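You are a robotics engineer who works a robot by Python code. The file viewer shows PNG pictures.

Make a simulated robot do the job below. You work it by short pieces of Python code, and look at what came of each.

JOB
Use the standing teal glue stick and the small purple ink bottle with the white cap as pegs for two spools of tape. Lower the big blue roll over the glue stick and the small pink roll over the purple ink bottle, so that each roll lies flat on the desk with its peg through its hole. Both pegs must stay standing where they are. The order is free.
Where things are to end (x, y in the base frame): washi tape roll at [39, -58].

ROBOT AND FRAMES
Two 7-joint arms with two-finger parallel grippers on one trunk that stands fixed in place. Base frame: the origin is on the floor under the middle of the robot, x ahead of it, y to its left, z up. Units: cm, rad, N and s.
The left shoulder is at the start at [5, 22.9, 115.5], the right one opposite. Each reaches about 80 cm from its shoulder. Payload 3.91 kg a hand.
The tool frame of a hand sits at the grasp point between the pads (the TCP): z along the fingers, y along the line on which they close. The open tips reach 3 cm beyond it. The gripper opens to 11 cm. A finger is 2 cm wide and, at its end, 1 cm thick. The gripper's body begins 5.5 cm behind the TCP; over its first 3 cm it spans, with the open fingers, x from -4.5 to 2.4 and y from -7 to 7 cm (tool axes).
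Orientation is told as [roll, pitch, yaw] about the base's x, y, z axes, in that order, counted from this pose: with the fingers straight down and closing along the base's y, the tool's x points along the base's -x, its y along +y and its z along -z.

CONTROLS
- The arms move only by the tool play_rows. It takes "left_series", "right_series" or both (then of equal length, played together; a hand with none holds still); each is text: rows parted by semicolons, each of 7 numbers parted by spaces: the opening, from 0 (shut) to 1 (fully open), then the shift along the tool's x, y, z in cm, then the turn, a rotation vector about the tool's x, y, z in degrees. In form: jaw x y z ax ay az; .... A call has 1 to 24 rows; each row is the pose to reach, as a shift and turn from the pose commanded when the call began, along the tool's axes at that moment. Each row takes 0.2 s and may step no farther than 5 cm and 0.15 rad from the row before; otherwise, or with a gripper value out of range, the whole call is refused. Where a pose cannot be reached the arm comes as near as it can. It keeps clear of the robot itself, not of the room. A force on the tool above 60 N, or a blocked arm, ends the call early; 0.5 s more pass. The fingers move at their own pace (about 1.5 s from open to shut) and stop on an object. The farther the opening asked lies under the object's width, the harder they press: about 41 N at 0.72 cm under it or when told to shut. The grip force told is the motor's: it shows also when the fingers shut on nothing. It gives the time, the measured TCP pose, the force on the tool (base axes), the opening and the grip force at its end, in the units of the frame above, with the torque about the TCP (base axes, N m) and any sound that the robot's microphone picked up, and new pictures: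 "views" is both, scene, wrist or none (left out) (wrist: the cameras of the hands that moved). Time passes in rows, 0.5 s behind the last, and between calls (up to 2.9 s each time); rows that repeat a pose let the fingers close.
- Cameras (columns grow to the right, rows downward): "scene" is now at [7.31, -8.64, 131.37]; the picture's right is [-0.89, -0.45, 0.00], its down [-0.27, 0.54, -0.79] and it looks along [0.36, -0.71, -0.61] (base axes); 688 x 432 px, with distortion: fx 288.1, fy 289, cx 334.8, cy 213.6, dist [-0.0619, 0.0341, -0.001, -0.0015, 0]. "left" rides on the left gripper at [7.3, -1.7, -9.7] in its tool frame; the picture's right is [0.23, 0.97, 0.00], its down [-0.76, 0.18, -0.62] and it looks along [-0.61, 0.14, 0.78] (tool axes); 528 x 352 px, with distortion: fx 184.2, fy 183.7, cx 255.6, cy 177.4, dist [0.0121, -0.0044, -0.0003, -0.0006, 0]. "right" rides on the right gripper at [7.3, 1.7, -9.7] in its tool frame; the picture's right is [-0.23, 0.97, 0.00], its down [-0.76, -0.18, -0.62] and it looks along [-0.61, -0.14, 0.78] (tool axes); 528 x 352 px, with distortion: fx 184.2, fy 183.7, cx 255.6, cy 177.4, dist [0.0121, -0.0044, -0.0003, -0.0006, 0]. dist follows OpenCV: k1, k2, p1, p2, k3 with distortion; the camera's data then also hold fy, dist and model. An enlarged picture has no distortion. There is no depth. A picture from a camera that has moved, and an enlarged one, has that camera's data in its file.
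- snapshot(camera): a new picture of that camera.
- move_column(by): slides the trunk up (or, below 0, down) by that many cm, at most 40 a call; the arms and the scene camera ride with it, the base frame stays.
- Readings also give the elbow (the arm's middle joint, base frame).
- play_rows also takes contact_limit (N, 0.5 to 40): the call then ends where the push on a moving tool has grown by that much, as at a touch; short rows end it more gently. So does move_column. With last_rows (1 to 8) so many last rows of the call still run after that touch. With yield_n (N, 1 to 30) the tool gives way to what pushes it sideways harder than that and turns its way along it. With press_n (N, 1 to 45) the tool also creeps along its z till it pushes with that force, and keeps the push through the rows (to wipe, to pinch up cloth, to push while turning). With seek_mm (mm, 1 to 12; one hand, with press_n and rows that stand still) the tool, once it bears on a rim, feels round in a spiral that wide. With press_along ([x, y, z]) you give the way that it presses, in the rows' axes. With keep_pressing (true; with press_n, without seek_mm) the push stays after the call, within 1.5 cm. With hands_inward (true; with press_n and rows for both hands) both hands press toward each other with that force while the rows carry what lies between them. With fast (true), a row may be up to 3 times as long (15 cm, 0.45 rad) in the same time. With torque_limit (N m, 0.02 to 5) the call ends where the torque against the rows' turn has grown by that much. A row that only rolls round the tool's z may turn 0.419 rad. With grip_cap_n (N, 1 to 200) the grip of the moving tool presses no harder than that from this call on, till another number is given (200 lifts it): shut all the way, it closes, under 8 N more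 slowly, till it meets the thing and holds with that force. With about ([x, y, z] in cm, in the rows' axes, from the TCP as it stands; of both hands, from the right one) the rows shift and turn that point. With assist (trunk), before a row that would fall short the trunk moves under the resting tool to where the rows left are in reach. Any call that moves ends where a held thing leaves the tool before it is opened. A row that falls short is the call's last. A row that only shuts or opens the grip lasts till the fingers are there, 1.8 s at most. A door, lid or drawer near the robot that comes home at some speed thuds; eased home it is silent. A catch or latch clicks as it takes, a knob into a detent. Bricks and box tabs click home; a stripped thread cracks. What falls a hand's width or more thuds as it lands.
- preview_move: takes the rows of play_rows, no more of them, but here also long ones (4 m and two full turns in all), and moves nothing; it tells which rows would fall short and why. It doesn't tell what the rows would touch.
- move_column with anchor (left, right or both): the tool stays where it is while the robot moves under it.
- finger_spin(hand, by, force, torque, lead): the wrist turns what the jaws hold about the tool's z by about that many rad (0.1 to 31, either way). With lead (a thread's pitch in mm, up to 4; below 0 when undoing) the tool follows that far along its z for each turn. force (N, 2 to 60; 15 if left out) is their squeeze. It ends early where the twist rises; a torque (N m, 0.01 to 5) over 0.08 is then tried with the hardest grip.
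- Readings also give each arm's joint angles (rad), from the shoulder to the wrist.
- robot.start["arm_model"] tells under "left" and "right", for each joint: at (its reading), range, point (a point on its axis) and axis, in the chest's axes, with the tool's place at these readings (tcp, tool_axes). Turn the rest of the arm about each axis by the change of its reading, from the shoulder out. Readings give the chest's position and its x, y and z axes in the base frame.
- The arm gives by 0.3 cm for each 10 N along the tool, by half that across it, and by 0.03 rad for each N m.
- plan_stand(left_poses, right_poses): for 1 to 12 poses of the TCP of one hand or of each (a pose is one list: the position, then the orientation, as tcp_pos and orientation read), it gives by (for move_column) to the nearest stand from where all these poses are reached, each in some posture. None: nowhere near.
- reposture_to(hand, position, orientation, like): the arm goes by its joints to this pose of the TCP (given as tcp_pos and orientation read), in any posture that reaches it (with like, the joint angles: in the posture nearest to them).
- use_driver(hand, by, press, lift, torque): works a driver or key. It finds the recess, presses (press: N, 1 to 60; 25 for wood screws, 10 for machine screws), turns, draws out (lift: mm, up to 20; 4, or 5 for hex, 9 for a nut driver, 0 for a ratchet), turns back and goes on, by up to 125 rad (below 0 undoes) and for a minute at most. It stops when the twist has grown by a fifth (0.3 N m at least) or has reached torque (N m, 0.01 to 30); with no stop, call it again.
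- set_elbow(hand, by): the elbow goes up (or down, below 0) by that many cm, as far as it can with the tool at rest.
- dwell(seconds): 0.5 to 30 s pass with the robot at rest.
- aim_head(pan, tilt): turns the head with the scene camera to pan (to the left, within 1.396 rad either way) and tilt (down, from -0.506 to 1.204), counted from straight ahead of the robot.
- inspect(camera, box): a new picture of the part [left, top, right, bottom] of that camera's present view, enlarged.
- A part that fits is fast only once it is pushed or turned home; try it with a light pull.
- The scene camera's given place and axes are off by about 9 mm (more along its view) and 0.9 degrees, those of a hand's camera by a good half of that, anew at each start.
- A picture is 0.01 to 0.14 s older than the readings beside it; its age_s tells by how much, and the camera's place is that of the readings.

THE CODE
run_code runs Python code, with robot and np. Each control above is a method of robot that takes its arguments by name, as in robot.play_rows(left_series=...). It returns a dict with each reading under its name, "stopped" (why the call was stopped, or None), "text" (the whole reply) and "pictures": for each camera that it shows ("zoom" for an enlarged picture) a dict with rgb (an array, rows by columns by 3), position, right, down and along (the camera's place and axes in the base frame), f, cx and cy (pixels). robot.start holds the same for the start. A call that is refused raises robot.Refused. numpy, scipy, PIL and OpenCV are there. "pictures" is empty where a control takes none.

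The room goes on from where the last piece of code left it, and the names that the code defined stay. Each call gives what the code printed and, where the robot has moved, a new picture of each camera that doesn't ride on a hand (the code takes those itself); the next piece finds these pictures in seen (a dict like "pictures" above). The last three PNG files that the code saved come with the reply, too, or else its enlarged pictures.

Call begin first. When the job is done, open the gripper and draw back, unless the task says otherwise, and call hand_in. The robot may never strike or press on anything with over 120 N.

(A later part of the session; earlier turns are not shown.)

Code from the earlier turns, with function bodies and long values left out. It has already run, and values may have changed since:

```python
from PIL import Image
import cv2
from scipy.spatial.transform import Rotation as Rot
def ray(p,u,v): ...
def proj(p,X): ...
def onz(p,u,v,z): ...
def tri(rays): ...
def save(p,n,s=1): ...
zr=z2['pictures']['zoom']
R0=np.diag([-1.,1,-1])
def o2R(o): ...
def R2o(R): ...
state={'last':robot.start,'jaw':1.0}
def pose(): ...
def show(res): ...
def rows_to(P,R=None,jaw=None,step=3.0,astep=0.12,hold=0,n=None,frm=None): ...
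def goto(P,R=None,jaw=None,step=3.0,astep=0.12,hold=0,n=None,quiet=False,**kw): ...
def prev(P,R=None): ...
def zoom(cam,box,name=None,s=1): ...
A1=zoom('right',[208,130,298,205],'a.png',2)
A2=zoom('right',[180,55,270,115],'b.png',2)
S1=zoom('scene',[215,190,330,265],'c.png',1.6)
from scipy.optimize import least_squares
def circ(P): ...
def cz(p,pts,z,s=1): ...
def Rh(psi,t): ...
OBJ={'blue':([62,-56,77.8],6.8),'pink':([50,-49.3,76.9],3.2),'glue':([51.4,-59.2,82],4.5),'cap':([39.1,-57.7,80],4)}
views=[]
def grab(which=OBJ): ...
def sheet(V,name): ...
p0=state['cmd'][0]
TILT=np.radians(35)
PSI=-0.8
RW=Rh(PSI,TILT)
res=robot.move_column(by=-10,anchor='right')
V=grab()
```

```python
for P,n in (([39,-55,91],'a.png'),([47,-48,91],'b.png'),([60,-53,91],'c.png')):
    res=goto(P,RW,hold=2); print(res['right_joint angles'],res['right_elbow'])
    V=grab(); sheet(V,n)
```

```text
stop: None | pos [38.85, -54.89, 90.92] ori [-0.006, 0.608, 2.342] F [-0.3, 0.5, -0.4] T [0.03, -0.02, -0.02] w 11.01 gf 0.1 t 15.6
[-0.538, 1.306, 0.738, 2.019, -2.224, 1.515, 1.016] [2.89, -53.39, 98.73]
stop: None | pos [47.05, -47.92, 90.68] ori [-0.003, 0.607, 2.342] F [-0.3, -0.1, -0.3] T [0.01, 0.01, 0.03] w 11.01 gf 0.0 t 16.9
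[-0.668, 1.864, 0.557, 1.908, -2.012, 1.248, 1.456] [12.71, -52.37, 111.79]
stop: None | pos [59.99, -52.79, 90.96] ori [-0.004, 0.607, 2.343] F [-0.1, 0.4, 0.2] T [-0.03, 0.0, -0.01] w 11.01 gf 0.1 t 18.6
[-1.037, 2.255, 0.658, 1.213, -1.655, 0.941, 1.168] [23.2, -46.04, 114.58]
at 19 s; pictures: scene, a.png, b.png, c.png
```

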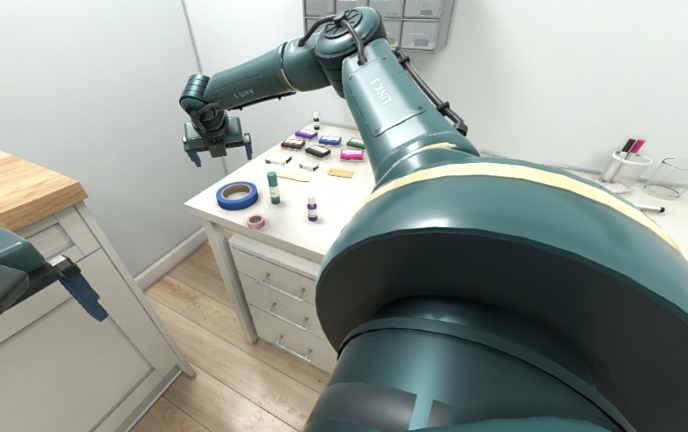

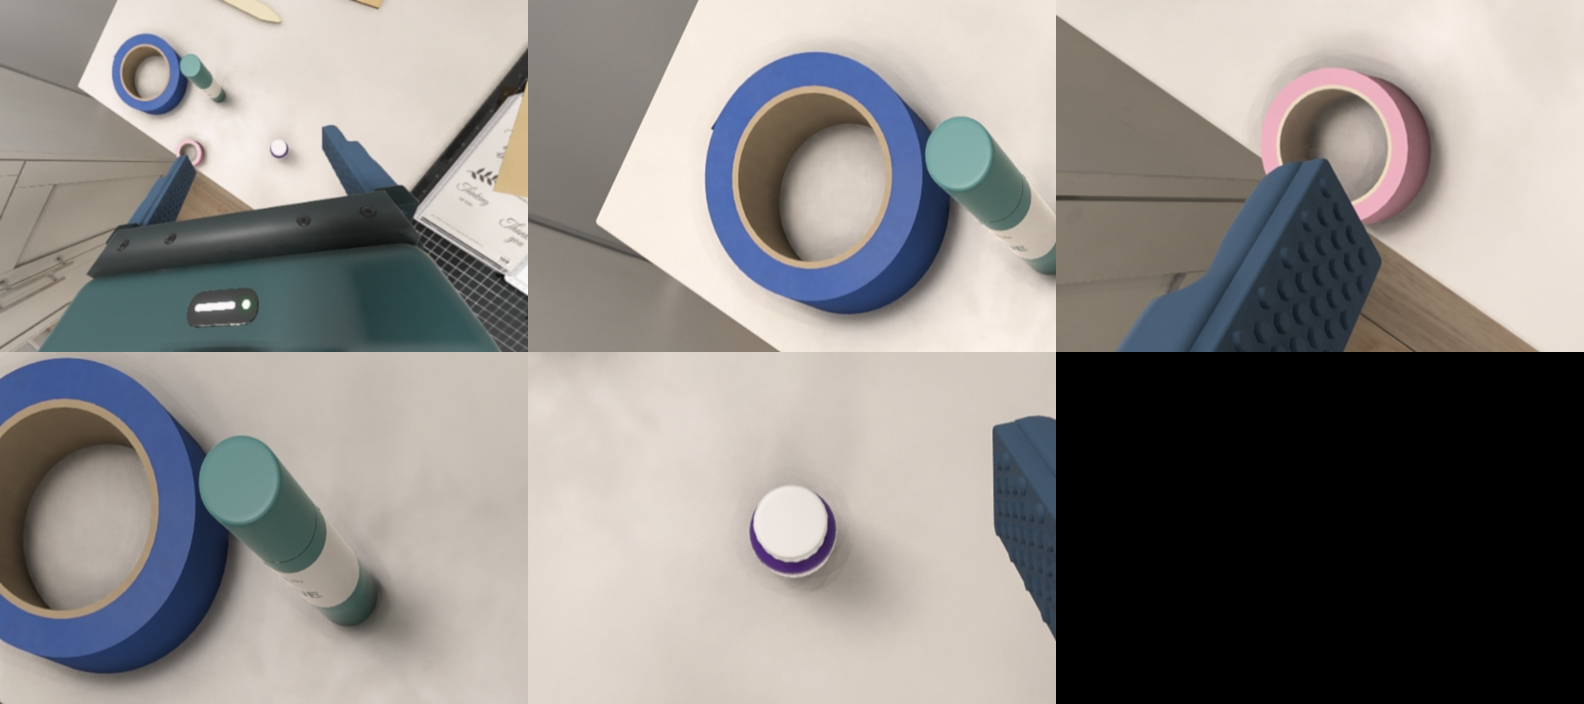

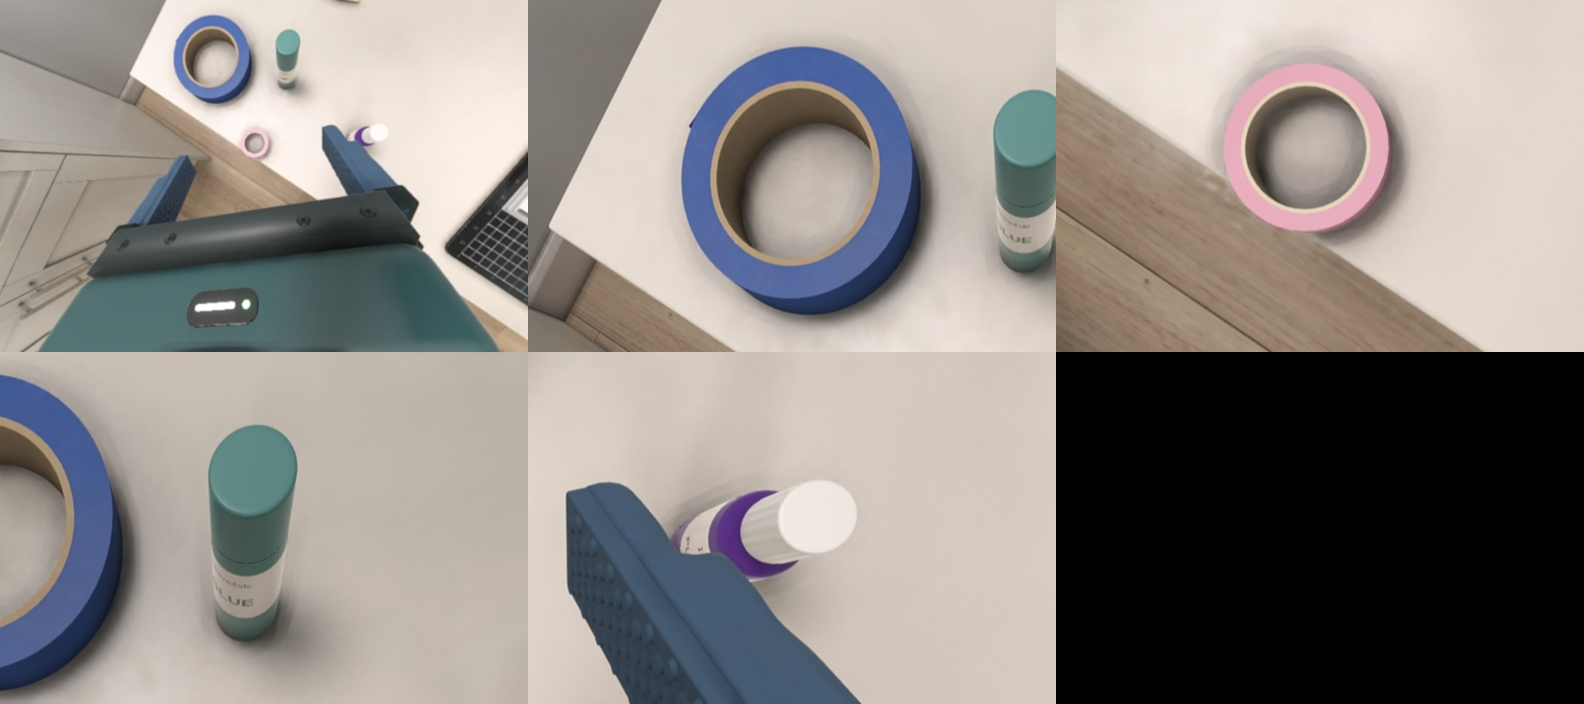

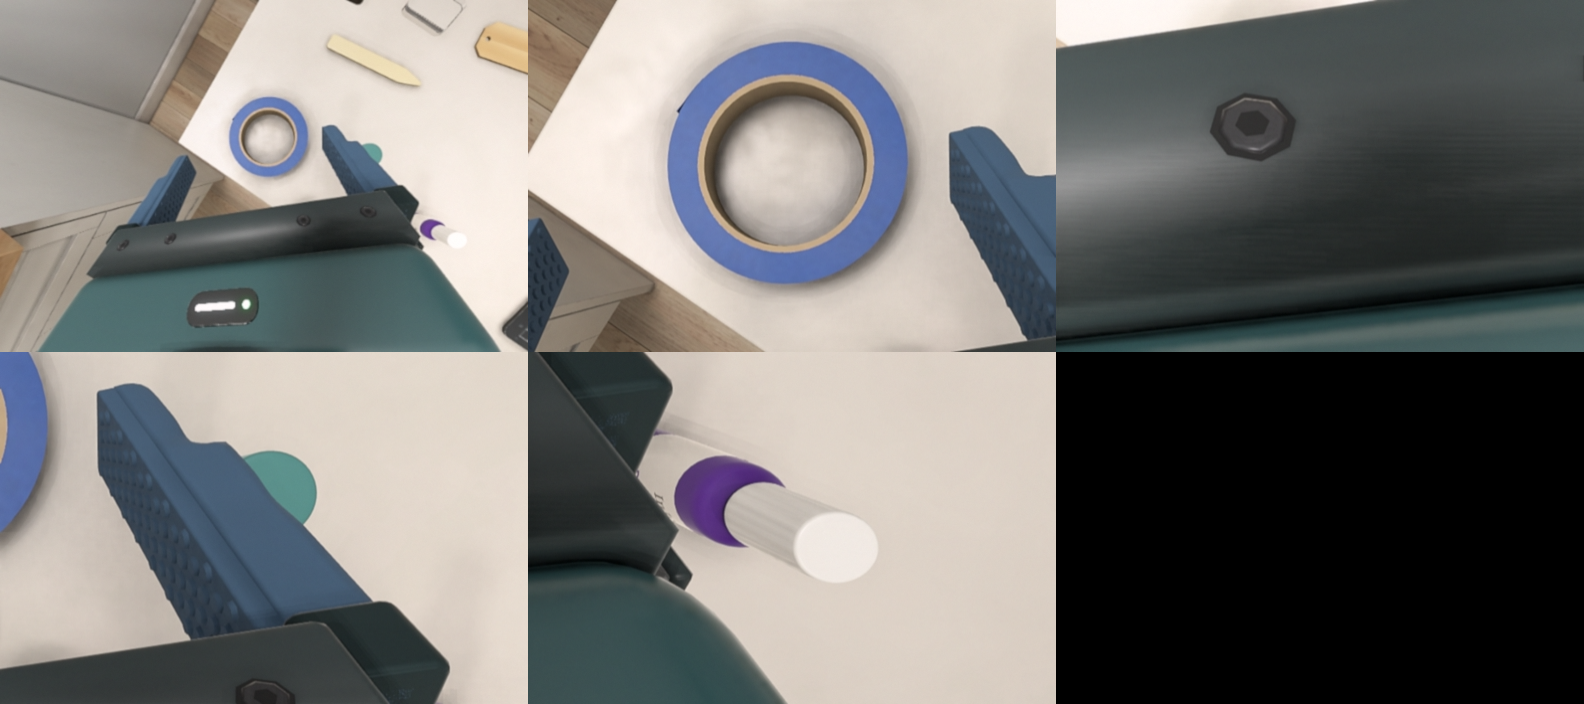

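```python
from scipy import ndimage as ndi
def masks(rgb):
    f=cv2.GaussianBlur(rgb.astype(np.float32),(0,0),0.8); r,g,b=f[...,0],f[...,1],f[...,2]
    return r,g,b
def ring_edge(p,kind,c,rad,win=0.35,n=72):
    """radial search for the tape/core boundary"""
    r,g,b=masks(p['rgb'])
    ch=(b-r) if kind=='blue' else (r-g)+(b-g)
    pts=[]
    for a in np.linspace(0,2*np.pi,n,endpoint=False):
        rr=np.linspace(rad-win,rad+win,61)
        X=np.c_[c[0]+rr*np.cos(a),c[1]+rr*np.sin(a),np.full(61,c[2])]
        uv=proj(p,X)
        if uv.min()<2 or uv[:,0].max()>r.shape[1]-3 or uv[:,1].max()>r.shape[0]-3: continue
        v=ndi.map_coordinates(ch,[uv[:,1],uv[:,0]],order=1); R_=ndi.map_coordinates(r,[uv[:,1],uv[:,0]],order=1)
        d=np.gradient(ndi.gaussian_filter1d(v,1.5)); i=int(np.argmax(d))
        if i<6 or i>54: continue
        lo=v[max(0,i-10)];hi=v[min(60,i+10)]
        if kind=='blue' and not(lo<0 and hi>60 and R_[max(0,i-6)]>110): continue
        if kind=='pink' and not(hi>40 and hi-lo>30 and R_[max(0,i-5)]>140): continue
        pts.append(uv[i])
    return np.array(pts)
def seed(p,kind,z):
    r,g,b=masks(p['rgb'])
    m=((b-r)>70)&(b>140) if kind=='blue' else ((r-g)>35)&(b>g)&(r>180)
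    ys,xs=np.nonzero(m)
    if len(xs)<500: return None
    P=np.array([onz(p,u,v,z) for u,v in zip(xs[::25],ys[::25])])
    r0=4.75 if kind=='blue' else 1.87
    c0=np.array(OBJ[kind][0][:2],float)
    s=least_squares(lambda c:np.linalg.norm(P[:,:2]-c,axis=1)-r0,c0,loss='soft_l1',f_scale=0.5)
    return np.r_[s.x,z]
edges=[]
for i,V in enumerate(views):
    for k,zz,rad in (('blue',77.8,3.95),('pink',77,1.63)):
        if k not in V['z']: continue
        p=V['z'][k]; c=seed(p,k,zz)
        if c is None: continue
        pts=ring_edge(p,k,c,rad,0.6 if k=='blue' else 0.3)
        if len(pts)<20: print(i,k,'few',len(pts)); continue
        cc=cz(p,pts,zz); print(i,k,len(pts),cc)
        edges.append((i,k,p,pts))
def hp(i,k,u,v):
    p=views[i]['z'][k]; return (i,k,p,np.array([[u,v*p['rgb'].shape[0]/352]]))
cent=[(0,'glue',A1,np.array([[126.5,170]])),hp(1,'glue',286,230),hp(2,'glue',312,181),hp(4,'glue',255,137),hp(5,'glue',240,127),hp(6,'glue',253,118),
(0,'cap',A2,np.array([[165.5,186.5]])),hp(1,'cap',263,214),hp(2,'cap',277,215),hp(3,'cap',276,196),hp(5,'cap',263,169),hp(6,'cap',290,164),hp(7,'cap',308,195)]
def corr(p,Rt,x):
    q=dict(p); dR=Rt@Rot.from_rotvec(x[3:6]).as_matrix()@Rt.T
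    q['position']=p['position']+Rt@x[:3]
    for k in('right','down','along'): q[k]=dR@p[k]
    return q
def rays(p,pts):
    d=((pts[:,0:1]-p['cx'])/p['f'])*p['right']+((pts[:,1:2]-p['cy'])/p['f'])*p['down']+p['along']
    return d
def resid(x):
    out=[]
    G={'blue':x[6:10],'pink':x[10:14],'glue':x[14:17],'cap':x[17:20]}
    for i,k,p,pts in edges:
        q=corr(p,views[i]['pose'][1],x); d=rays(q,pts); g=G[k]
        P=q['position']+d*((g[2]-q['position'][2])/d[:,2:3])
        out.append((np.linalg.norm(P[:,:2]-g[:2],axis=1)-g[3])*np.sqrt(4/len(pts)))
    for i,k,p,pts in cent:
        q=corr(p,views[i]['pose'][1],x); d=rays(q,pts); g=G[k]
        P=q['position']+d*((g[2]-q['position'][2])/d[:,2:3])
        out.append(P[0,:2]-g[:2])
    out.append(x[:3]/0.4*0.06); out.append(x[3:6]/0.008*0.06)
    return np.concatenate(out)
x0=np.r_[np.zeros(6),62,-56,77.8,3.95,50,-49.3,77,1.63,51.4,-59.2,84.5,39.1,-57.7,82.3]
sol=least_squares(resid,x0,loss='soft_l1',f_scale=0.08); X=sol.x
print('cam',X[:3],np.degrees(X[3:6])); print(X[6:10],X[10:14],X[14:17],X[17:20])
for i,k,p,pts in edges: print(i,k,cz(corr(p,views[i]['pose'][1],X),pts,X[8] if k=='blue' else X[12]))
for i,k,p,pts in cent: print(i,k,onz(corr(p,views[i]['pose'][1],X),*pts[0],X[16] if k=='glue' else X[19]))
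```

```text
0 blue 72 (array([ 62.18, -56.1 ]), np.float64(3.970339030241409), np.float64(0.014275613473181124))
0 pink 72 (array([ 50.72, -49.75]), np.float64(1.5853154036282149), np.float64(0.005065651384317486))
1 blue 41 (array([ 62.06, -56.36]), np.float64(4.020049067155514), np.float64(0.006508912845714228))
1 pink 72 (array([ 50.55, -49.9 ]), np.float64(1.5874773158092106), np.float64(0.0036268711286154306))
2 pink 72 (array([ 50.23, -50.02]), np.float64(1.5851409686544224), np.float64(0.002447297033447486))
3 pink 72 (array([ 50.33, -49.67]), np.float64(1.5786907989549157), np.float64(0.0036366134043647187))
4 blue 72 (array([ 62.19, -56.5 ]), np.float64(3.9399433677909266), np.float64(0.007441519678891932))
4 pink 72 (array([ 50.85, -50.15]), np.float64(1.5792769453623232), np.float64(0.004416467296096541))
5 blue 72 (array([ 61.29, -56.42]), np.float64(3.856512525423221), np.float64(0.013683169933528163))
5 pink 53 (array([ 50.17, -50.15]), np.float64(1.5439410846649615), np.float64(0.003655368943972138))
6 blue 72 (array([ 62.  , -56.01]), np.float64(3.9054735148246174), np.float64(0.010734891220319518))
6 pink 72 (array([ 50.76, -49.68]), np.float64(1.5642426275413142), np.float64(0.0029012950324792588))
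7 blue 72 (array([ 62.68, -56.21]), np.float64(3.9143238662022255), np.float64(0.006096410103091209))
cam [ 0.43  0.32 -0.95] [0.4  0.16 0.23]
[ 62.74 -56.39  77.33   4.14] [ 50.83 -49.74  76.44   1.66] [ 52.12 -59.92  83.84] [ 39.07 -57.82  82.2 ]
0 blue (array([ 62.77, -56.4 ]), np.float64(4.135029061785745), np.float64(0.007262634066574798))
0 pink (array([ 50.88, -49.75]), np.float64(1.6531721454654484), np.float64(0.004355718975404929))
1 blue (array([ 62.69, -56.38]), np.float64(4.150571985688356), np.float64(0.00562993507613722))
1 pink (array([ 50.81, -49.68]), np.float64(1.653250967221098), np.float64(0.003056299913257941))
2 pink (array([ 50.76, -49.86]), np.float64(1.6551888066787328), np.float64(0.0025508429123321454))
3 pink (array([ 50.87, -49.75]), np.float64(1.652940568742618), np.float64(0.0034785232439975737))
4 blue (array([ 62.73, -56.42]), np.float64(4.142187257980996), np.float64(0.005445617551761937))
4 pink (array([ 50.83, -49.76]), np.float64(1.6581919033130368), np.float64(0.004156748488443927))
5 blue (array([ 62.69, -56.4 ]), np.float64(4.129406320238197), np.float64(0.00655262855079971))
5 pink (array([ 50.81, -49.73]), np.float64(1.6508866926165517), np.float64(0.003388311705554753))
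6 blue (array([ 62.85, -56.42]), np.float64(4.1615225948692975), np.float64(0.007608872401614572))
6 pink (array([ 50.89, -49.69]), np.float64(1.6633589635284225), np.float64(0.002917788675692364))
7 blue (array([ 62.73, -56.31]), np.float64(4.1509072439292245), np.float64(0.006061499186717472))
0 glue [ 52.14 -59.88  83.84]
1 glue [ 52.08 -59.82  83.84]
2 glue [ 52.09 -60.03  83.84]
4 glue [ 52.12 -59.93  83.84]
5 glue [ 52.11 -59.91  83.84]
6 glue [ 52.2  -59.99  83.84]
0 cap [ 39.1  -57.78  82.2 ]
1 cap [ 39.08 -57.67  82.2 ]
2 cap [ 39.02 -57.92  82.2 ]
3 cap [ 39.2  -57.89  82.2 ]
5 cap [ 39.03 -57.8   82.2 ]
6 cap [ 39.05 -57.85  82.2 ]
7 cap [ 39.05 -57.78  82.2 ]
at 19 s; pictures: none, as the robot has not moved
```

```python
CAL=X[:6].copy()
def C(p,Rt=None): return corr(p,pose()[1] if Rt is None else Rt,CAL)
def toolpt(i,k,u,v,z=3.0):
    V=views[i]; p=C(V['z'][k],V['pose'][1]); o,r=ray(p,u,v*p['rgb'].shape[0]/352); P,R=V['pose']
    o=R.T@(o-P); r=R.T@r
    return o+r*(z-o[2])/r[2]
print(toolpt(7,'glue',98,41),toolpt(7,'glue',98,120),toolpt(5,'pink',270,159),toolpt(5,'pink',325,262))
def overlay(p,circles,name=None,s=2,lines=()):
    im=cv2.resize(p['rgb'],None,fx=s,fy=s,interpolation=cv2.INTER_CUBIC).copy()
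    a=np.linspace(0,2*np.pi,60,endpoint=False)
    for cc in circles:
        c,rad=cc[0],cc[1]; col=cc[2] if len(cc)>2 else (255,0,0)
        uv=proj(p,np.c_[c[0]+rad*np.cos(a),c[1]+rad*np.sin(a),np.full(60,c[2])])
        for u,v in uv: cv2.circle(im,(int(round((u+.5)*s-.5)),int(round((v+.5)*s-.5))),1,col,-1)
    for L in lines:
        uv=(proj(p,L)+.5)*s-.5
        cv2.polylines(im,[uv.round().astype(np.int32)],False,(255,255,0),1)
    if name: Image.fromarray(im).save(name)
    return im
B=X[6:9].copy();K=X[10:13].copy();G=X[14:17].copy();I=X[17:20].copy(); DZ=74.95
def at(c,z): return [c[0],c[1],z]
cs=[(B,5.7),(B,3.85),(at(B,DZ),5.7),(at(B,DZ),3.85),(K,2.15),(K,1.53),(at(K,DZ),2.15),(at(K,DZ),1.53),(G,1.2),(at(G,DZ),1.2),(I,0.85),(at(I,DZ),1.15),(at(I,79.3),1.15)]
def ov(i,k,n=None): return overlay(C(views[i]['z'][k],views[i]['pose'][1]),cs,n)
ov(5,'blue','a.png'); ov(0,'pink','b.png'); ov(1,'cap','c.png')
```

```text
[1.   5.37 3.  ] [-0.96  5.34  3.  ] [ 0.97 -5.82  3.  ] [-0.96 -5.85  3.  ]
at 19 s; pictures: a.png, b.png, c.png
```

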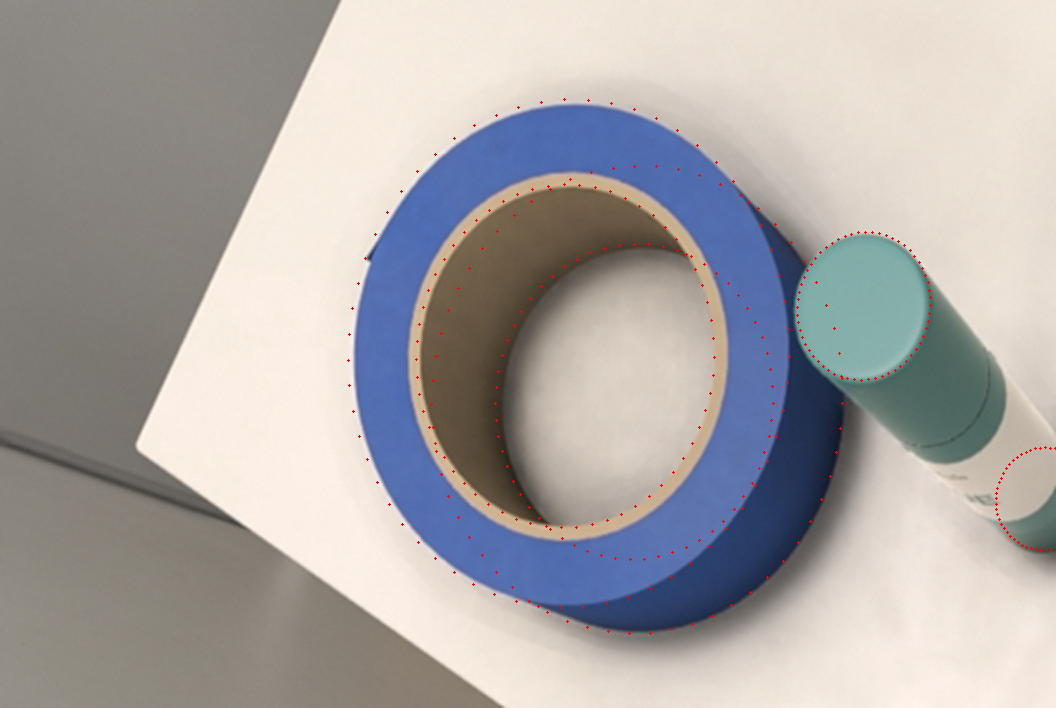

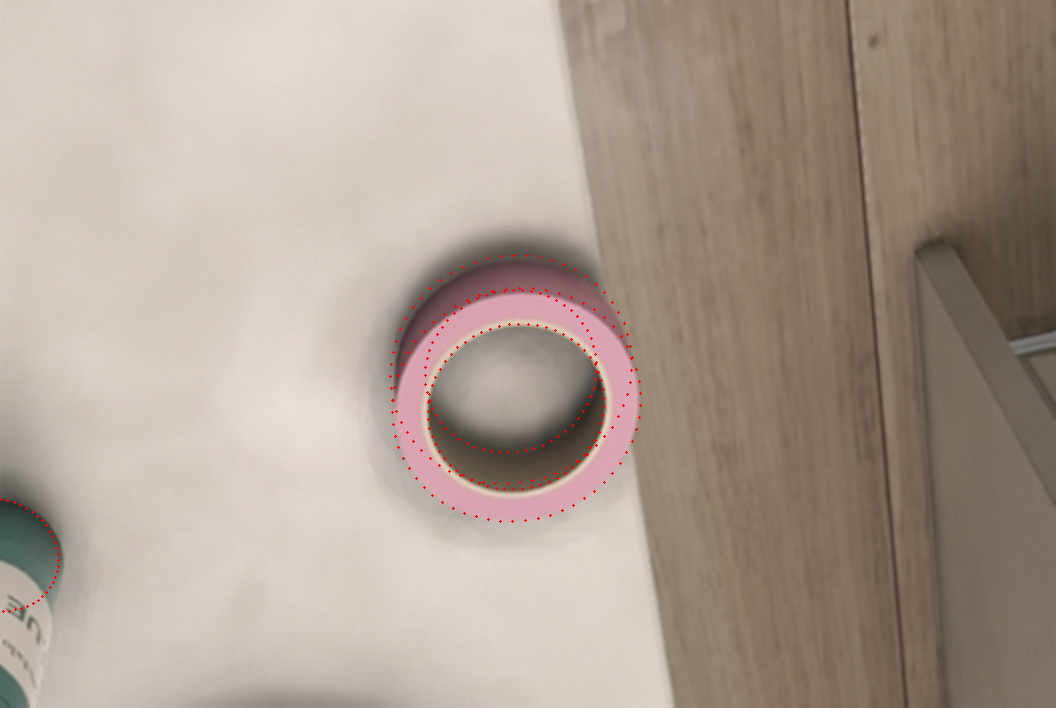

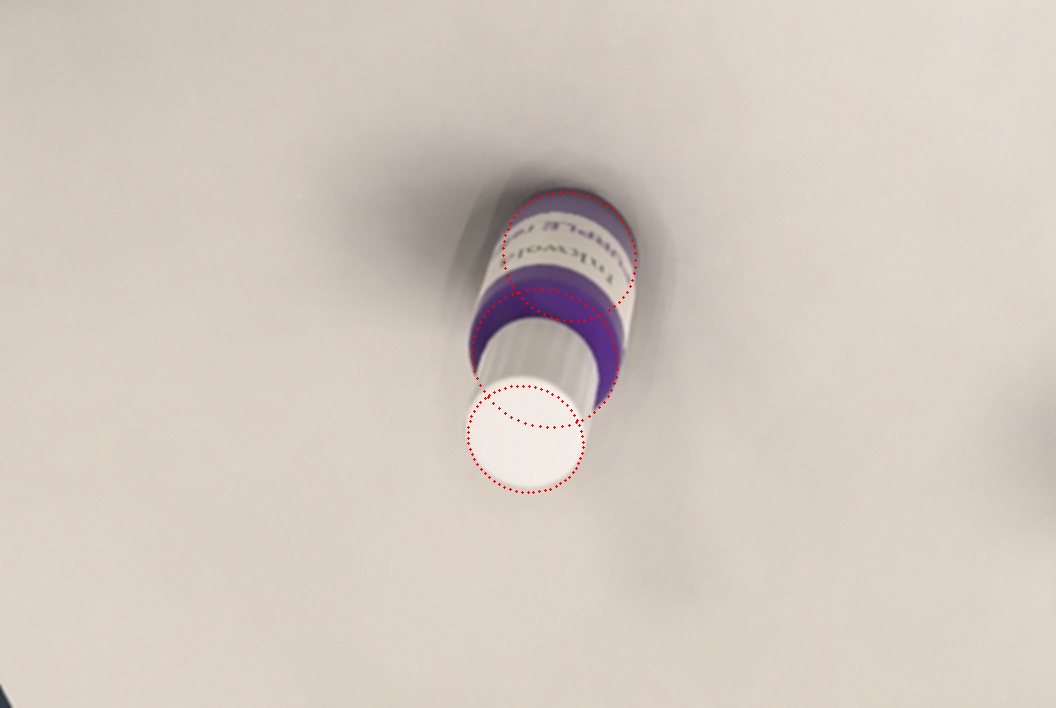

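```python
fing=[(7,'glue',98,41,1,1),(7,'glue',98,120,-1,1),(5,'pink',270,159,1,-1),(5,'pink',325,262,-1,-1)]
def resid2(x):
    out=[resid(x[:20])]
    for i,k,u,v,sx,sy in fing:
        V=views[i]; p=corr(V['z'][k],V['pose'][1],x); o,r=ray(p,u,v*p['rgb'].shape[0]/352); P,R=V['pose']
        o=R.T@(o-P); r=R.T@r; q=o+r*(3-o[2])/r[2]
        out.append(1.5*(q[:2]-[sx*x[20],sy*x[21]]))
    out.append([(x[21]-5.55)*0.7])
    return np.concatenate(out)
sol2=least_squares(resid2,np.r_[X,1,5.55],loss='soft_l1',f_scale=0.08); X2=sol2.x
print(sol.cost,sol2.cost); print('cam',X2[:3],np.degrees(X2[3:6])); print(X2[6:10],X2[10:14],X2[14:17],X2[17:20],X2[20:])
CAL=X2[:6].copy()
print([toolpt(*f[:4]) for f in fing])
for i,k,p,pts in edges: print(i,k,cz(C(p,views[i]['pose'][1]),pts,X2[8] if k=='blue' else X2[12])[:2])
for i,k,p,pts in cent: print(i,k,onz(C(p,views[i]['pose'][1]),*pts[0],X2[16] if k=='glue' else X2[19]))
V=views[7]; p=C(V['z']['glue'],V['pose'][1]); P,R=V['pose']
for u,v in [(98,41),(135,31),(152,40),(190,88),(228,91),(300,170),(375,251)]:
    o,r=ray(p,u,v); o=R.T@(o-P); r=R.T@r; print(o+r*(1-o[0])/r[0])
```

```text
0.11247040094466151 0.16422337932283293
cam [ 0.39  0.62 -0.89] [0.79 0.18 0.45]
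[ 62.67 -56.42  77.4    4.14] [ 50.82 -49.78  76.43   1.66] [ 52.09 -59.99  83.79] [ 39.04 -57.88  82.07] [0.97 5.57]
[array([0.99, 5.52, 3.  ]), array([-0.95,  5.49,  3.  ]), array([ 0.97, -5.64,  3.  ]), array([-0.96, -5.67,  3.  ])]
0 blue (array([ 62.7 , -56.44]), np.float64(4.12758596726279))
0 pink (array([ 50.88, -49.76]), np.float64(1.6505952998845528))
1 blue (array([ 62.56, -56.37]), np.float64(4.106845132464884))
1 pink (array([ 50.81, -49.7 ]), np.float64(1.647457300802923))
2 pink (array([ 50.75, -49.92]), np.float64(1.6522109109206478))
3 pink (array([ 50.84, -49.78]), np.float64(1.6548663994103445))
4 blue (array([ 62.69, -56.44]), np.float64(4.141648564358076))
4 pink (array([ 50.81, -49.78]), np.float64(1.6588653756402894))
5 blue (array([ 62.65, -56.45]), np.float64(4.1427759439604355))
5 pink (array([ 50.78, -49.77]), np.float64(1.6580201586431698))
6 blue (array([ 62.76, -56.45]), np.float64(4.155136437183669))
6 pink (array([ 50.83, -49.75]), np.float64(1.6619747016930122))
7 blue (array([ 62.66, -56.37]), np.float64(4.13260472935806))
0 glue [ 52.16 -59.87  83.79]
1 glue [ 52.11 -59.83  83.79]
2 glue [ 52.07 -60.11  83.79]
4 glue [ 52.07 -59.99  83.79]
5 glue [ 52.05 -60.01  83.79]
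6 glue [ 52.1  -60.06  83.79]
0 cap [ 39.12 -57.75  82.07]
1 cap [ 39.11 -57.72  82.07]
2 cap [ 38.99 -57.98  82.07]
3 cap [ 39.11 -57.91  82.07]
5 cap [ 38.95 -57.9   82.07]
6 cap [ 38.98 -57.94  82.07]
7 cap [ 39.04 -57.88  82.07]
[1.   5.52 2.99]
[1.   6.3  3.08]
[1.   6.46 2.53]
[1.   6.45 0.45]
[1.   6.96 0.12]
[ 1.    6.97 -2.33]
[ 1.    6.99 -4.12]
at 19 s; pictures: none, as the robot has not moved
```

```python
B=X2[6:9].copy();K=X2[10:13].copy();G=X2[14:17].copy();I=X2[17:20].copy(); DZ=74.97
H=np.array([np.cos(PSI),np.sin(PSI),0]); L=np.array([-np.sin(PSI),np.cos(PSI),0]); Z=np.array([0,0,1.])
PB=np.array([B[0],B[1],0])+4.6*L-1.02*H+78.4*Z
print(PB)
prev(PB,RW); prev(PB+11*Z,RW)
res=goto(PB+6*Z,RW,jaw=0.36,step=1.5,hold=3); print(res['right_joint angles'],res['right_elbow'])
def look(box=None,name='a.png',circles=(),lines=(),s=2):
    p=robot.snapshot(camera='right')['pictures']['right'] if box is None else zoom('right',box)
    q=C(p); overlay(q,circles,name,s,lines); return q
def fingerlines(P,R,w,zplane=None):
    Ls=[]
    for sy in(1,-1):
        q=np.array([[1,sy*w/2,3],[1,sy*(w/2+1),3],[-1,sy*(w/2+1),3],[-1,sy*w/2,3],[1,sy*w/2,3]])
        Ls.append(P+q@R.T)
    return Ls
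q=look([130,40,430,240],'a.png',[(B,5.65),(B,3.85)],fingerlines(*pose(),res['right_grip_width'])+fingerlines(PB,RW,res['right_grip_width']))
pts=ring_edge(q,'blue',B,4.14); print(len(pts),cz(q,pts,B[2]))
```

```text
[ 65.26 -52.49  78.4 ]
right hand would fall short: row 3, 4, 5 (row 3: joint 1, 2 at its end (1 is at the shoulder); short by 0.4 cm and 0.0 rad; another posture of the arm reaches the last pose; with assist the robot looks for a place from which the rows are in reach)
every row is in reach
stop: None | pos [64.1, -52.61, 85.78] ori [0.0, 0.614, 2.344] F [1.1, 0.5, 0.6] T [0.06, 0.03, -0.01] w 3.95 gf 0.1 t 20.1
[-1.166, 2.557, 0.284, 0.948, -1.166, 0.656, 1.058] [29.69, -39.54, 114.27]
16 (array([ 62.51, -56.35]), np.float64(4.168475146491274), np.float64(0.005000470804933981))
at 20 s; pictures: scene, a.png
```

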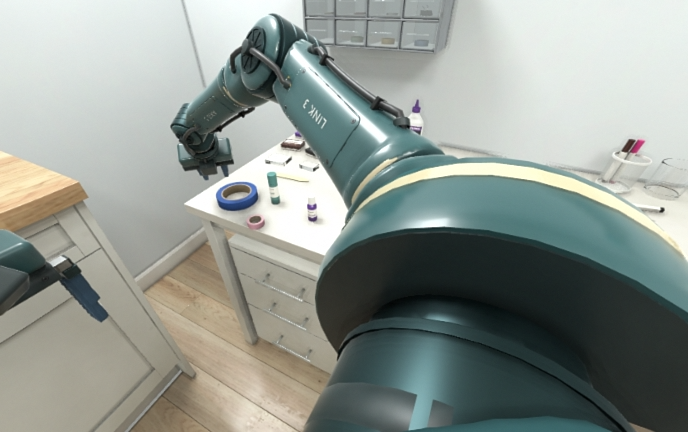

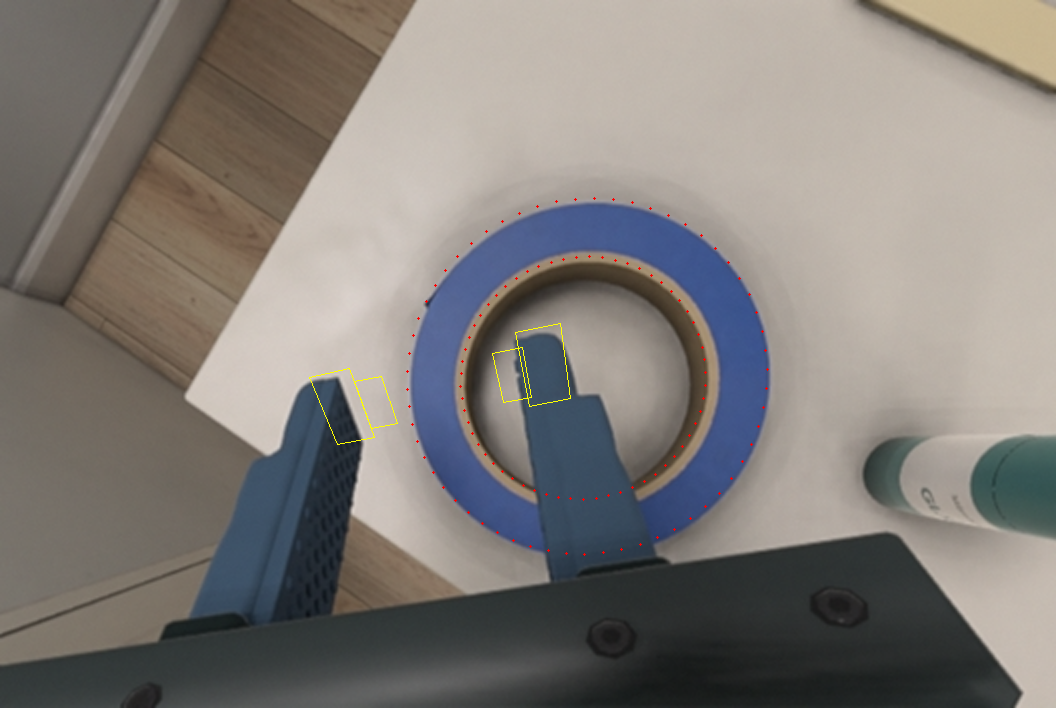

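```python
print(res['text'])
state['cmd']=pose()
res=goto([63.5,-52.5,89],RW,step=1.5,hold=1)
res=robot.set_elbow(hand='right',by=-12); state['last']=res; print(res['text'])
state['cmd']=pose()
prev(PB,RW)
```

```text
clock: 20.1
left_tcp_pos: [40.98, -7.28, 94.18]
left_orientation: [-0.002, 0.0, 0.0]
left_contact_force: [0.1, 0.3, -0.7]
left_torque: [0.03, 0.0, 0.02]
left_grip_width: 11.03
left_grasp_force: 0.1
left_joint angles: [1.782, 0.04, -1.578, 1.487, -1.361, 1.59, -1.693]
left_elbow: [35.3, 22.36, 112.1]
right_tcp_pos: [64.1, -52.61, 85.78]
right_orientation: [0.0, 0.614, 2.344]
right_contact_force: [1.1, 0.5, 0.6]
right_torque: [0.06, 0.03, -0.01]
right_grip_width: 3.95
right_grasp_force: 0.1
right_joint angles: [-1.166, 2.557, 0.284, 0.948, -1.166, 0.656, 1.058]
right_elbow: [29.69, -39.54, 114.27]
right hand out of reach, approached as far as the arm can: row 5 (row 5: joint 1, 2 at its end (1 is at the shoulder); short by 0.5 cm and 0.0 rad)
right joints allow a turn about the tool's z of: [1.92, -4.014]
trunk travel left (down, up): [-27.5, 22.8]
chest position: [-0.1, 0.05, 105.65]
chest axes: [[1.0, 0.0, 0.0001], [0.0, 1.0, 0.0001], [-0.0001, -0.0001, 1.0]]
head pan, tilt: [-1.101, 0.653]
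stop: None | pos [63.46, -52.36, 88.99] ori [0.004, 0.612, 2.344] F [0.1, 0.1, 0.2] T [0.01, -0.01, 0.0] w 3.95 gf 0.0 t 21.1
clock: 22.0
left_tcp_pos: [41.0, -7.27, 94.19]
left_orientation: [-0.002, 0.0, 0.0]
left_contact_force: [-0.5, -0.6, -0.2]
left_torque: [0.02, 0.0, 0.0]
left_grip_width: 11.03
left_grasp_force: 0.1
left_joint angles: [1.784, 0.04, -1.578, 1.487, -1.36, 1.59, -1.695]
left_elbow: [35.3, 22.36, 112.1]
right_tcp_pos: [63.45, -52.41, 88.97]
right_orientation: [0.004, 0.612, 2.344]
right_contact_force: [0.1, 0.9, -0.4]
right_torque: [0.03, 0.03, 0.01]
right_grip_width: 3.95
right_grasp_force: 0.1
right_joint angles: [-1.143, 2.412, 0.579, 1.011, -1.477, 0.843, 1.105]
right_elbow: [27.26, -42.73, 114.45]
right hand out of reach, approached as far as the arm can: row 1
trunk travel left (down, up): [-27.5, 22.8]
chest position: [-0.11, 0.0, 105.53]
chest axes: [[1.0, 0.0, 0.0], [0.0, 1.0, 0.0], [0.0, 0.0, 1.0]]
head pan, tilt: [-1.101, 0.653]
right hand would fall short: row 2, 3, 4 (row 2: joint 1, 2 at its end (1 is at the shoulder); short by 1.8 cm and 0.0 rad; another posture of the arm reaches the last pose; with assist the robot looks for a place from which the rows are in reach)
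at 22 s; pictures: scene
```

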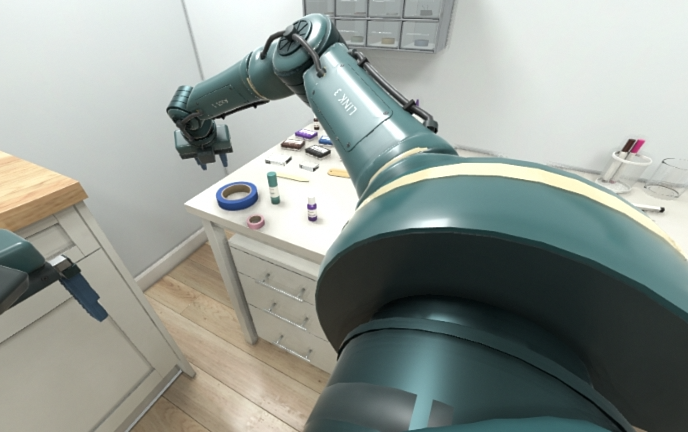

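```python
AM=robot.start['arm_model']['right']
def fk(q,chest=None):
    if chest is None: chest=np.array(state['last']['chest position'])
    Rm=np.eye(3); t=np.zeros(3); pts=[]
    for i in range(7):
        a=np.array(AM['axis'][i]); a=a/np.linalg.norm(a); p=np.array(AM['point'][i])
        pts.append(Rm@p+t+chest)
        Ri=Rot.from_rotvec(a*(q[i]-AM['at'][i])).as_matrix()
        t=Rm@(p-Ri@p)+t; Rm=Rm@Ri
    return Rm@np.array(AM['tcp'])+t+chest, Rm@np.array(AM['tool_axes']).T, np.array(pts)
qn=np.array(state['last']['right_joint angles']); f=fk(qn); print(f[0],R2o(f[1]),f[2][3])
rg=np.array(AM['range'])
def ik(P,R,q0,w=0.02):
    def r(q):
        p,Rr,_=fk(q); return np.r_[p-P,20*Rot.from_matrix(Rr@R.T).as_rotvec(),w*(q-q0)]
    s=least_squares(r,np.clip(q0,rg[:,0]+.06,rg[:,1]-.06),bounds=(rg[:,0]+.05,rg[:,1]-.05)); return s.x,np.linalg.norm(s.fun[:6])
q0=np.array([1.2,0.8,-1.2,1.0,-2.0,1.0,1.0])
for q0 in ([1.2,0.8,-1.2,1.0,-2.0,1.0,1.0],[1.6,0.8,-2,1.0,-1.5,1.0,1.0],[1.4,0.8,-1.6,1.0,-2,1.0,1.0]):
  print(q0)
  for P in (PB,PB+12*Z,[55,-56,90],[55,-56,78.4],[50,-49,78],[38.5,-57,78],[38.5,-57,88],[50,-52,105]):
    q,e=ik(np.array(P,float),RW,np.array(q0)); print(np.array(P),q,round(e,3),fk(q)[2][3])
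```

```text
[ 63.36 -52.43  88.95] [0.   0.61 2.34] [ 27.27 -42.75 113.9 ]
[1.2, 0.8, -1.2, 1.0, -2.0, 1.0, 1.0]
[ 65.26 -52.49  78.4 ] [ 1.27  0.74 -1.34  0.75 -2.24  1.02  0.97] 0.0 [ 28.05 -42.45  98.73]
[ 65.26 -52.49  90.4 ] [ 1.46  0.8  -1.31  0.86 -2.21  1.26  0.89] 0.0 [ 27.69 -43.9  103.58]
[ 55 -56  90] [ 1.31  1.2  -1.21  1.39 -2.19  1.32  1.  ] 0.0 [ 17.59 -51.12 102.88]
[ 55.  -56.   78.4] [ 1.11  1.15 -1.29  1.31 -2.27  1.07  1.14] 0.0 [ 17.97 -50.46  99.69]
[ 50 -49  78] [ 1.05  1.26 -1.3   1.69 -2.38  1.21  1.42] 0.0 [ 15.06 -51.77 100.24]
[ 38.5 -57.   78. ] [ 1.01  1.67 -1.45  1.89 -2.34  0.92  1.41] 0.0 [  4.08 -53.94 106.31]
[ 38.5 -57.   88. ] [ 1.16  1.76 -1.29  1.97 -2.11  1.15  1.18] 0.0 [  1.45 -53.7  107.62]
[ 50 -52 105] [ 1.58  1.23 -1.09  1.59 -2.12  1.75  0.97] 0.0 [ 16.85 -51.55 106.52]
[1.6, 0.8, -2, 1.0, -1.5, 1.0, 1.0]
[ 65.26 -52.49  78.4 ] [ 1.56  0.71 -2.11  0.75 -1.73  0.82  1.08] 0.0 [ 29.5  -41.8  104.12]
[ 65.26 -52.49  90.4 ] [ 1.8   0.78 -2.08  0.86 -1.73  1.03  1.  ] 0.0 [ 27.87 -43.35 109.86]
[ 55 -56  90] [ 1.89  1.19 -2.01  1.39 -1.98  1.14  1.12] 0.0 [ 17.64 -51.04 108.8 ]
[ 55.  -56.   78.4] [ 1.65  1.13 -2.08  1.31 -2.06  0.88  1.29] 0.0 [ 19.81 -50.15 105.76]
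[ 50 -49  78] [ 1.63  1.24 -2.03  1.69 -2.27  1.07  1.56] 0.0 [ 16.78 -51.59 105.39]
[ 38.5 -57.   78. ] [ 1.59  1.68 -1.98  1.89 -2.35  0.97  1.35] 0.0 [  3.37 -53.91 104.7 ]
[ 38.5 -57.   88. ] [ 1.7   1.76 -1.75  1.97 -2.16  1.24  1.12] 0.0 [  1.19 -53.73 104.68]
[ 50 -52 105] [ 2.16  1.25 -1.84  1.59 -1.93  1.58  1.05] 0.0 [ 14.74 -51.75 111.49]
[1.4, 0.8, -1.6, 1.0, -2, 1.0, 1.0]
[ 65.26 -52.49  78.4 ] [ 1.38  0.75 -1.63  0.75 -2.06  0.95  1.02] 0.0 [ 28.45 -42.58 100.79]
[ 65.26 -52.49  90.4 ] [ 1.59  0.82 -1.6   0.86 -2.04  1.18  0.94] 0.0 [ 27.59 -44.1  105.93]
[ 55 -56  90] [ 1.56  1.22 -1.55  1.39 -2.1   1.24  1.06] 0.0 [ 17.49 -51.29 105.42]
[ 55.  -56.   78.4] [ 1.35  1.16 -1.64  1.31 -2.18  0.99  1.21] 0.0 [ 18.62 -50.58 102.36]
[ 50 -49  78] [ 1.32  1.26 -1.65  1.69 -2.33  1.14  1.49] 0.0 [ 15.78 -51.84 102.64]
[ 38.5 -57.   78. ] [ 1.3   1.67 -1.72  1.89 -2.34  0.94  1.38] 0.0 [  3.73 -53.94 105.53]
[ 38.5 -57.   88. ] [ 1.44  1.75 -1.53  1.97 -2.13  1.19  1.15] 0.0 [  1.28 -53.75 106.08]
[ 50 -52 105] [ 1.82  1.26 -1.41  1.59 -2.04  1.68  1.01] 0.0 [ 15.84 -51.8  108.69]
at 22 s; pictures: none, as the robot has not moved
```

```python
PH=np.array([44,-53,104.])
res=goto(PH,RW,hold=1); qn=np.array(res['right_joint angles']); print(qn,res['right_elbow'])
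qt,e=ik(PH,RW,np.array([1.7,1.4,-1.4,1.7,-2.0,1.6,1.0])); print(qt,e)
for t in np.linspace(0,1,7):
    f=fk(qn+(qt-qn)*t); print(round(t,2),f[0],f[2][3],f[2][5])
```

```text
stop: None | pos [43.93, -53.11, 104.01] ori [-0.003, 0.607, 2.344] F [0.4, -0.4, -0.1] T [0.01, 0.02, 0.05] w 3.95 gf 0.1 t 24.3
[-0.05  1.89  0.25  1.8  -1.76  1.4   1.11] [7.41, -52.21, 115.62]
[ 1.78  1.45 -1.34  1.8  -2.    1.7   1.02] 3.4327544511926602e-06
0.0 [ 43.93 -52.99 103.87] [  7.36 -52.21 115.5 ] [ 36.35 -45.27 119.48]
0.17 [ 41.19 -56.28 103.37] [  4.97 -52.99 113.21] [ 34.09 -48.34 119.11]
0.33 [ 39.75 -57.73 102.09] [  4.03 -53.54 110.54] [ 32.93 -50.11 118.11]
0.5 [ 39.75 -57.62 100.91] [  4.48 -53.85 108.11] [ 32.97 -50.5  117.16]
0.67 [ 40.87 -56.42 100.59] [  6.04 -53.92 106.52] [ 33.93 -49.61 116.91]
0.83 [ 42.51 -54.69 101.58] [  8.18 -53.78 106.14] [ 35.27 -47.71 117.7 ]
1.0 [ 44. -53. 104.] [ 10.31 -53.45 107.1 ] [ 36.4  -45.19 119.56]
at 24 s; pictures: scene
```

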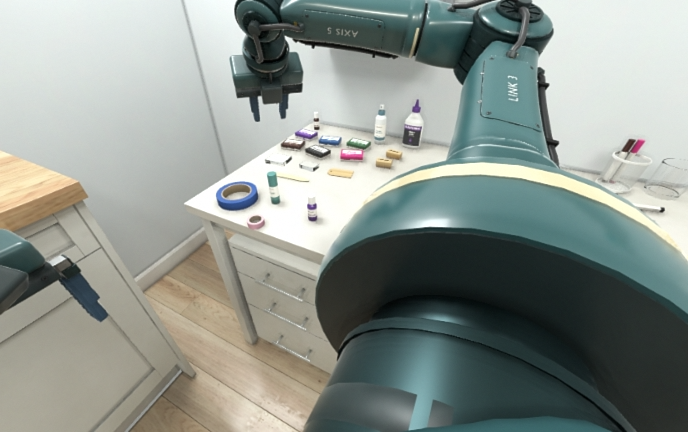

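```python
res=robot.reposture_to(hand='right',position=list(map(float,PH)),orientation=list(map(float,R2o(RW))),like=list(map(float,qt))); state['last']=res; show(res); print(res['right_joint angles'],res['right_elbow'])
state['cmd']=(PH.copy(),RW)
prev(PB+12*Z,RW)
res=goto(PB+12*Z,RW,hold=1); print(res['right_joint angles'],res['right_elbow'])
prev(PB,RW)
```

```text
stop: None | pos [44.07, -53.12, 104.24] ori [-0.003, 0.612, 2.336] F [1.0, -0.6, 0.6] T [0.1, 0.08, -0.03] w 3.95 gf 0.1 t 28.5
[1.333, 1.447, -0.89, 1.819, -2.053, 1.721, 1.014] [10.39, -53.57, 107.11]
every row is in reach
stop: None | pos [65.29, -52.42, 90.32] ori [0.001, 0.607, 2.34] F [-0.5, -0.4, -0.6] T [0.01, -0.01, 0.01] w 3.95 gf 0.1 t 30.9
[1.321, 0.775, -1.038, 0.871, -2.389, 1.304, 0.85] [27.9, -42.96, 102.11]
every row is in reach
at 31 s; pictures: scene
```

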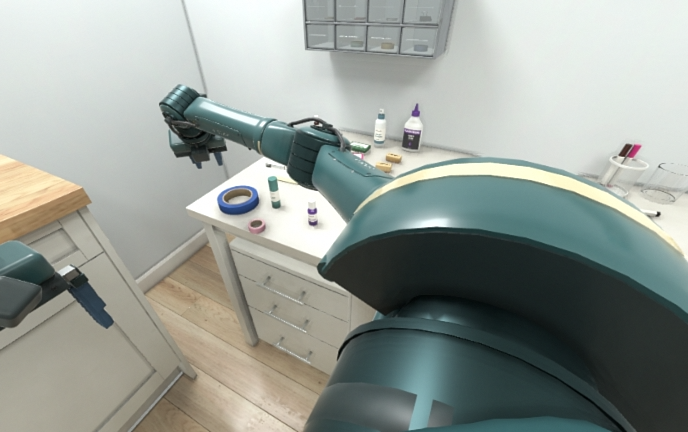

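```python
res=goto(PB+3.5*Z,RW,step=1.2,hold=2); print(res['right_joint angles'],res['right_elbow'],res['chest position'])
q=look([150,50,450,250],'a.png',[(B,5.65),(B,3.85)],fingerlines(*pose(),res['right_grip_width'])+fingerlines(PB,RW,res['right_grip_width']))
pts=ring_edge(q,'blue',B,4.14); print(len(pts),cz(q,pts,B[2]) if len(pts)>5 else '')
S=zoom('scene',[160,150,330,257],'b.png',1.5)
```

```text
stop: None | pos [65.29, -52.51, 81.92] ori [0.001, 0.607, 2.34] F [0.6, -0.1, 1.1] T [0.0, -0.02, 0.02] w 3.95 gf 0.0 t 32.9
[1.189, 0.738, -1.058, 0.796, -2.409, 1.134, 0.902] [27.71, -42.69, 98.83] [0.05, -0.0, 107.04]
36 (array([ 62.47, -56.4 ]), np.float64(4.154752077476885), np.float64(0.00420514665193787))
at 33 s; pictures: scene, a.png, b.png
```

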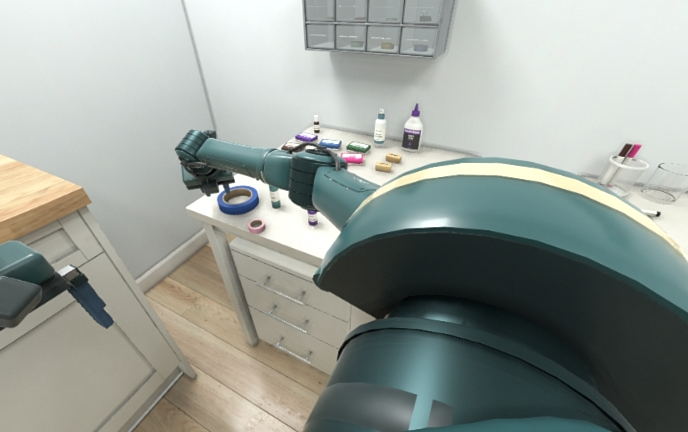

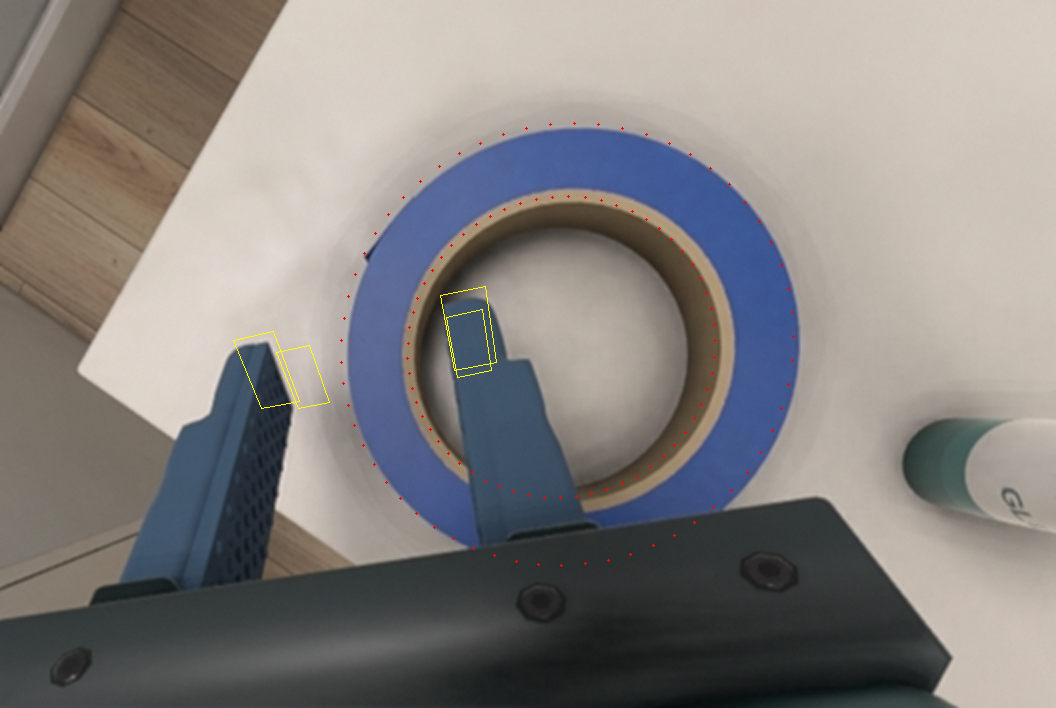

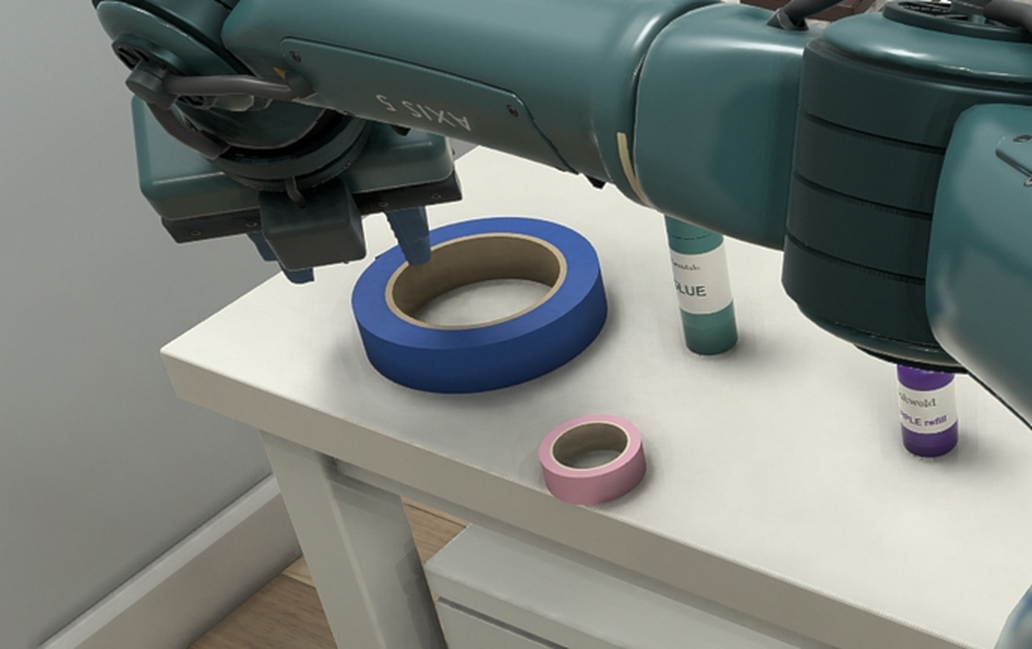

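```python
B[:2]=[62.48,-56.40]
PB=np.array([B[0],B[1],0])+4.6*L-0.95*H+78.35*Z
res=goto(PB+3*Z,RW,hold=1)
res=goto(PB,RW,step=0.5,hold=2,contact_limit=4)
q=look([150,50,450,250],'a.png',[(B,5.65),(B,3.85)],fingerlines(*pose(),res['right_grip_width']))
pts=ring_edge(q,'blue',B,4.14); print(len(pts),cz(q,pts,B[2]) if len(pts)>5 else '')
```

```text
stop: None | pos [65.08, -52.51, 81.24] ori [-0.001, 0.607, 2.34] F [0.9, 0.3, 0.3] T [-0.03, -0.02, -0.04] w 3.95 gf 0.0 t 33.5
stop: None | pos [65.11, -52.43, 78.38] ori [-0.001, 0.607, 2.34] F [0.5, 0.7, 0.1] T [-0.02, -0.01, 0.0] w 3.95 gf 0.0 t 35.3
38 (array([ 62.5 , -56.38]), np.float64(4.114581572060452), np.float64(0.0036803443953432706))
at 35 s; pictures: scene, a.png
```

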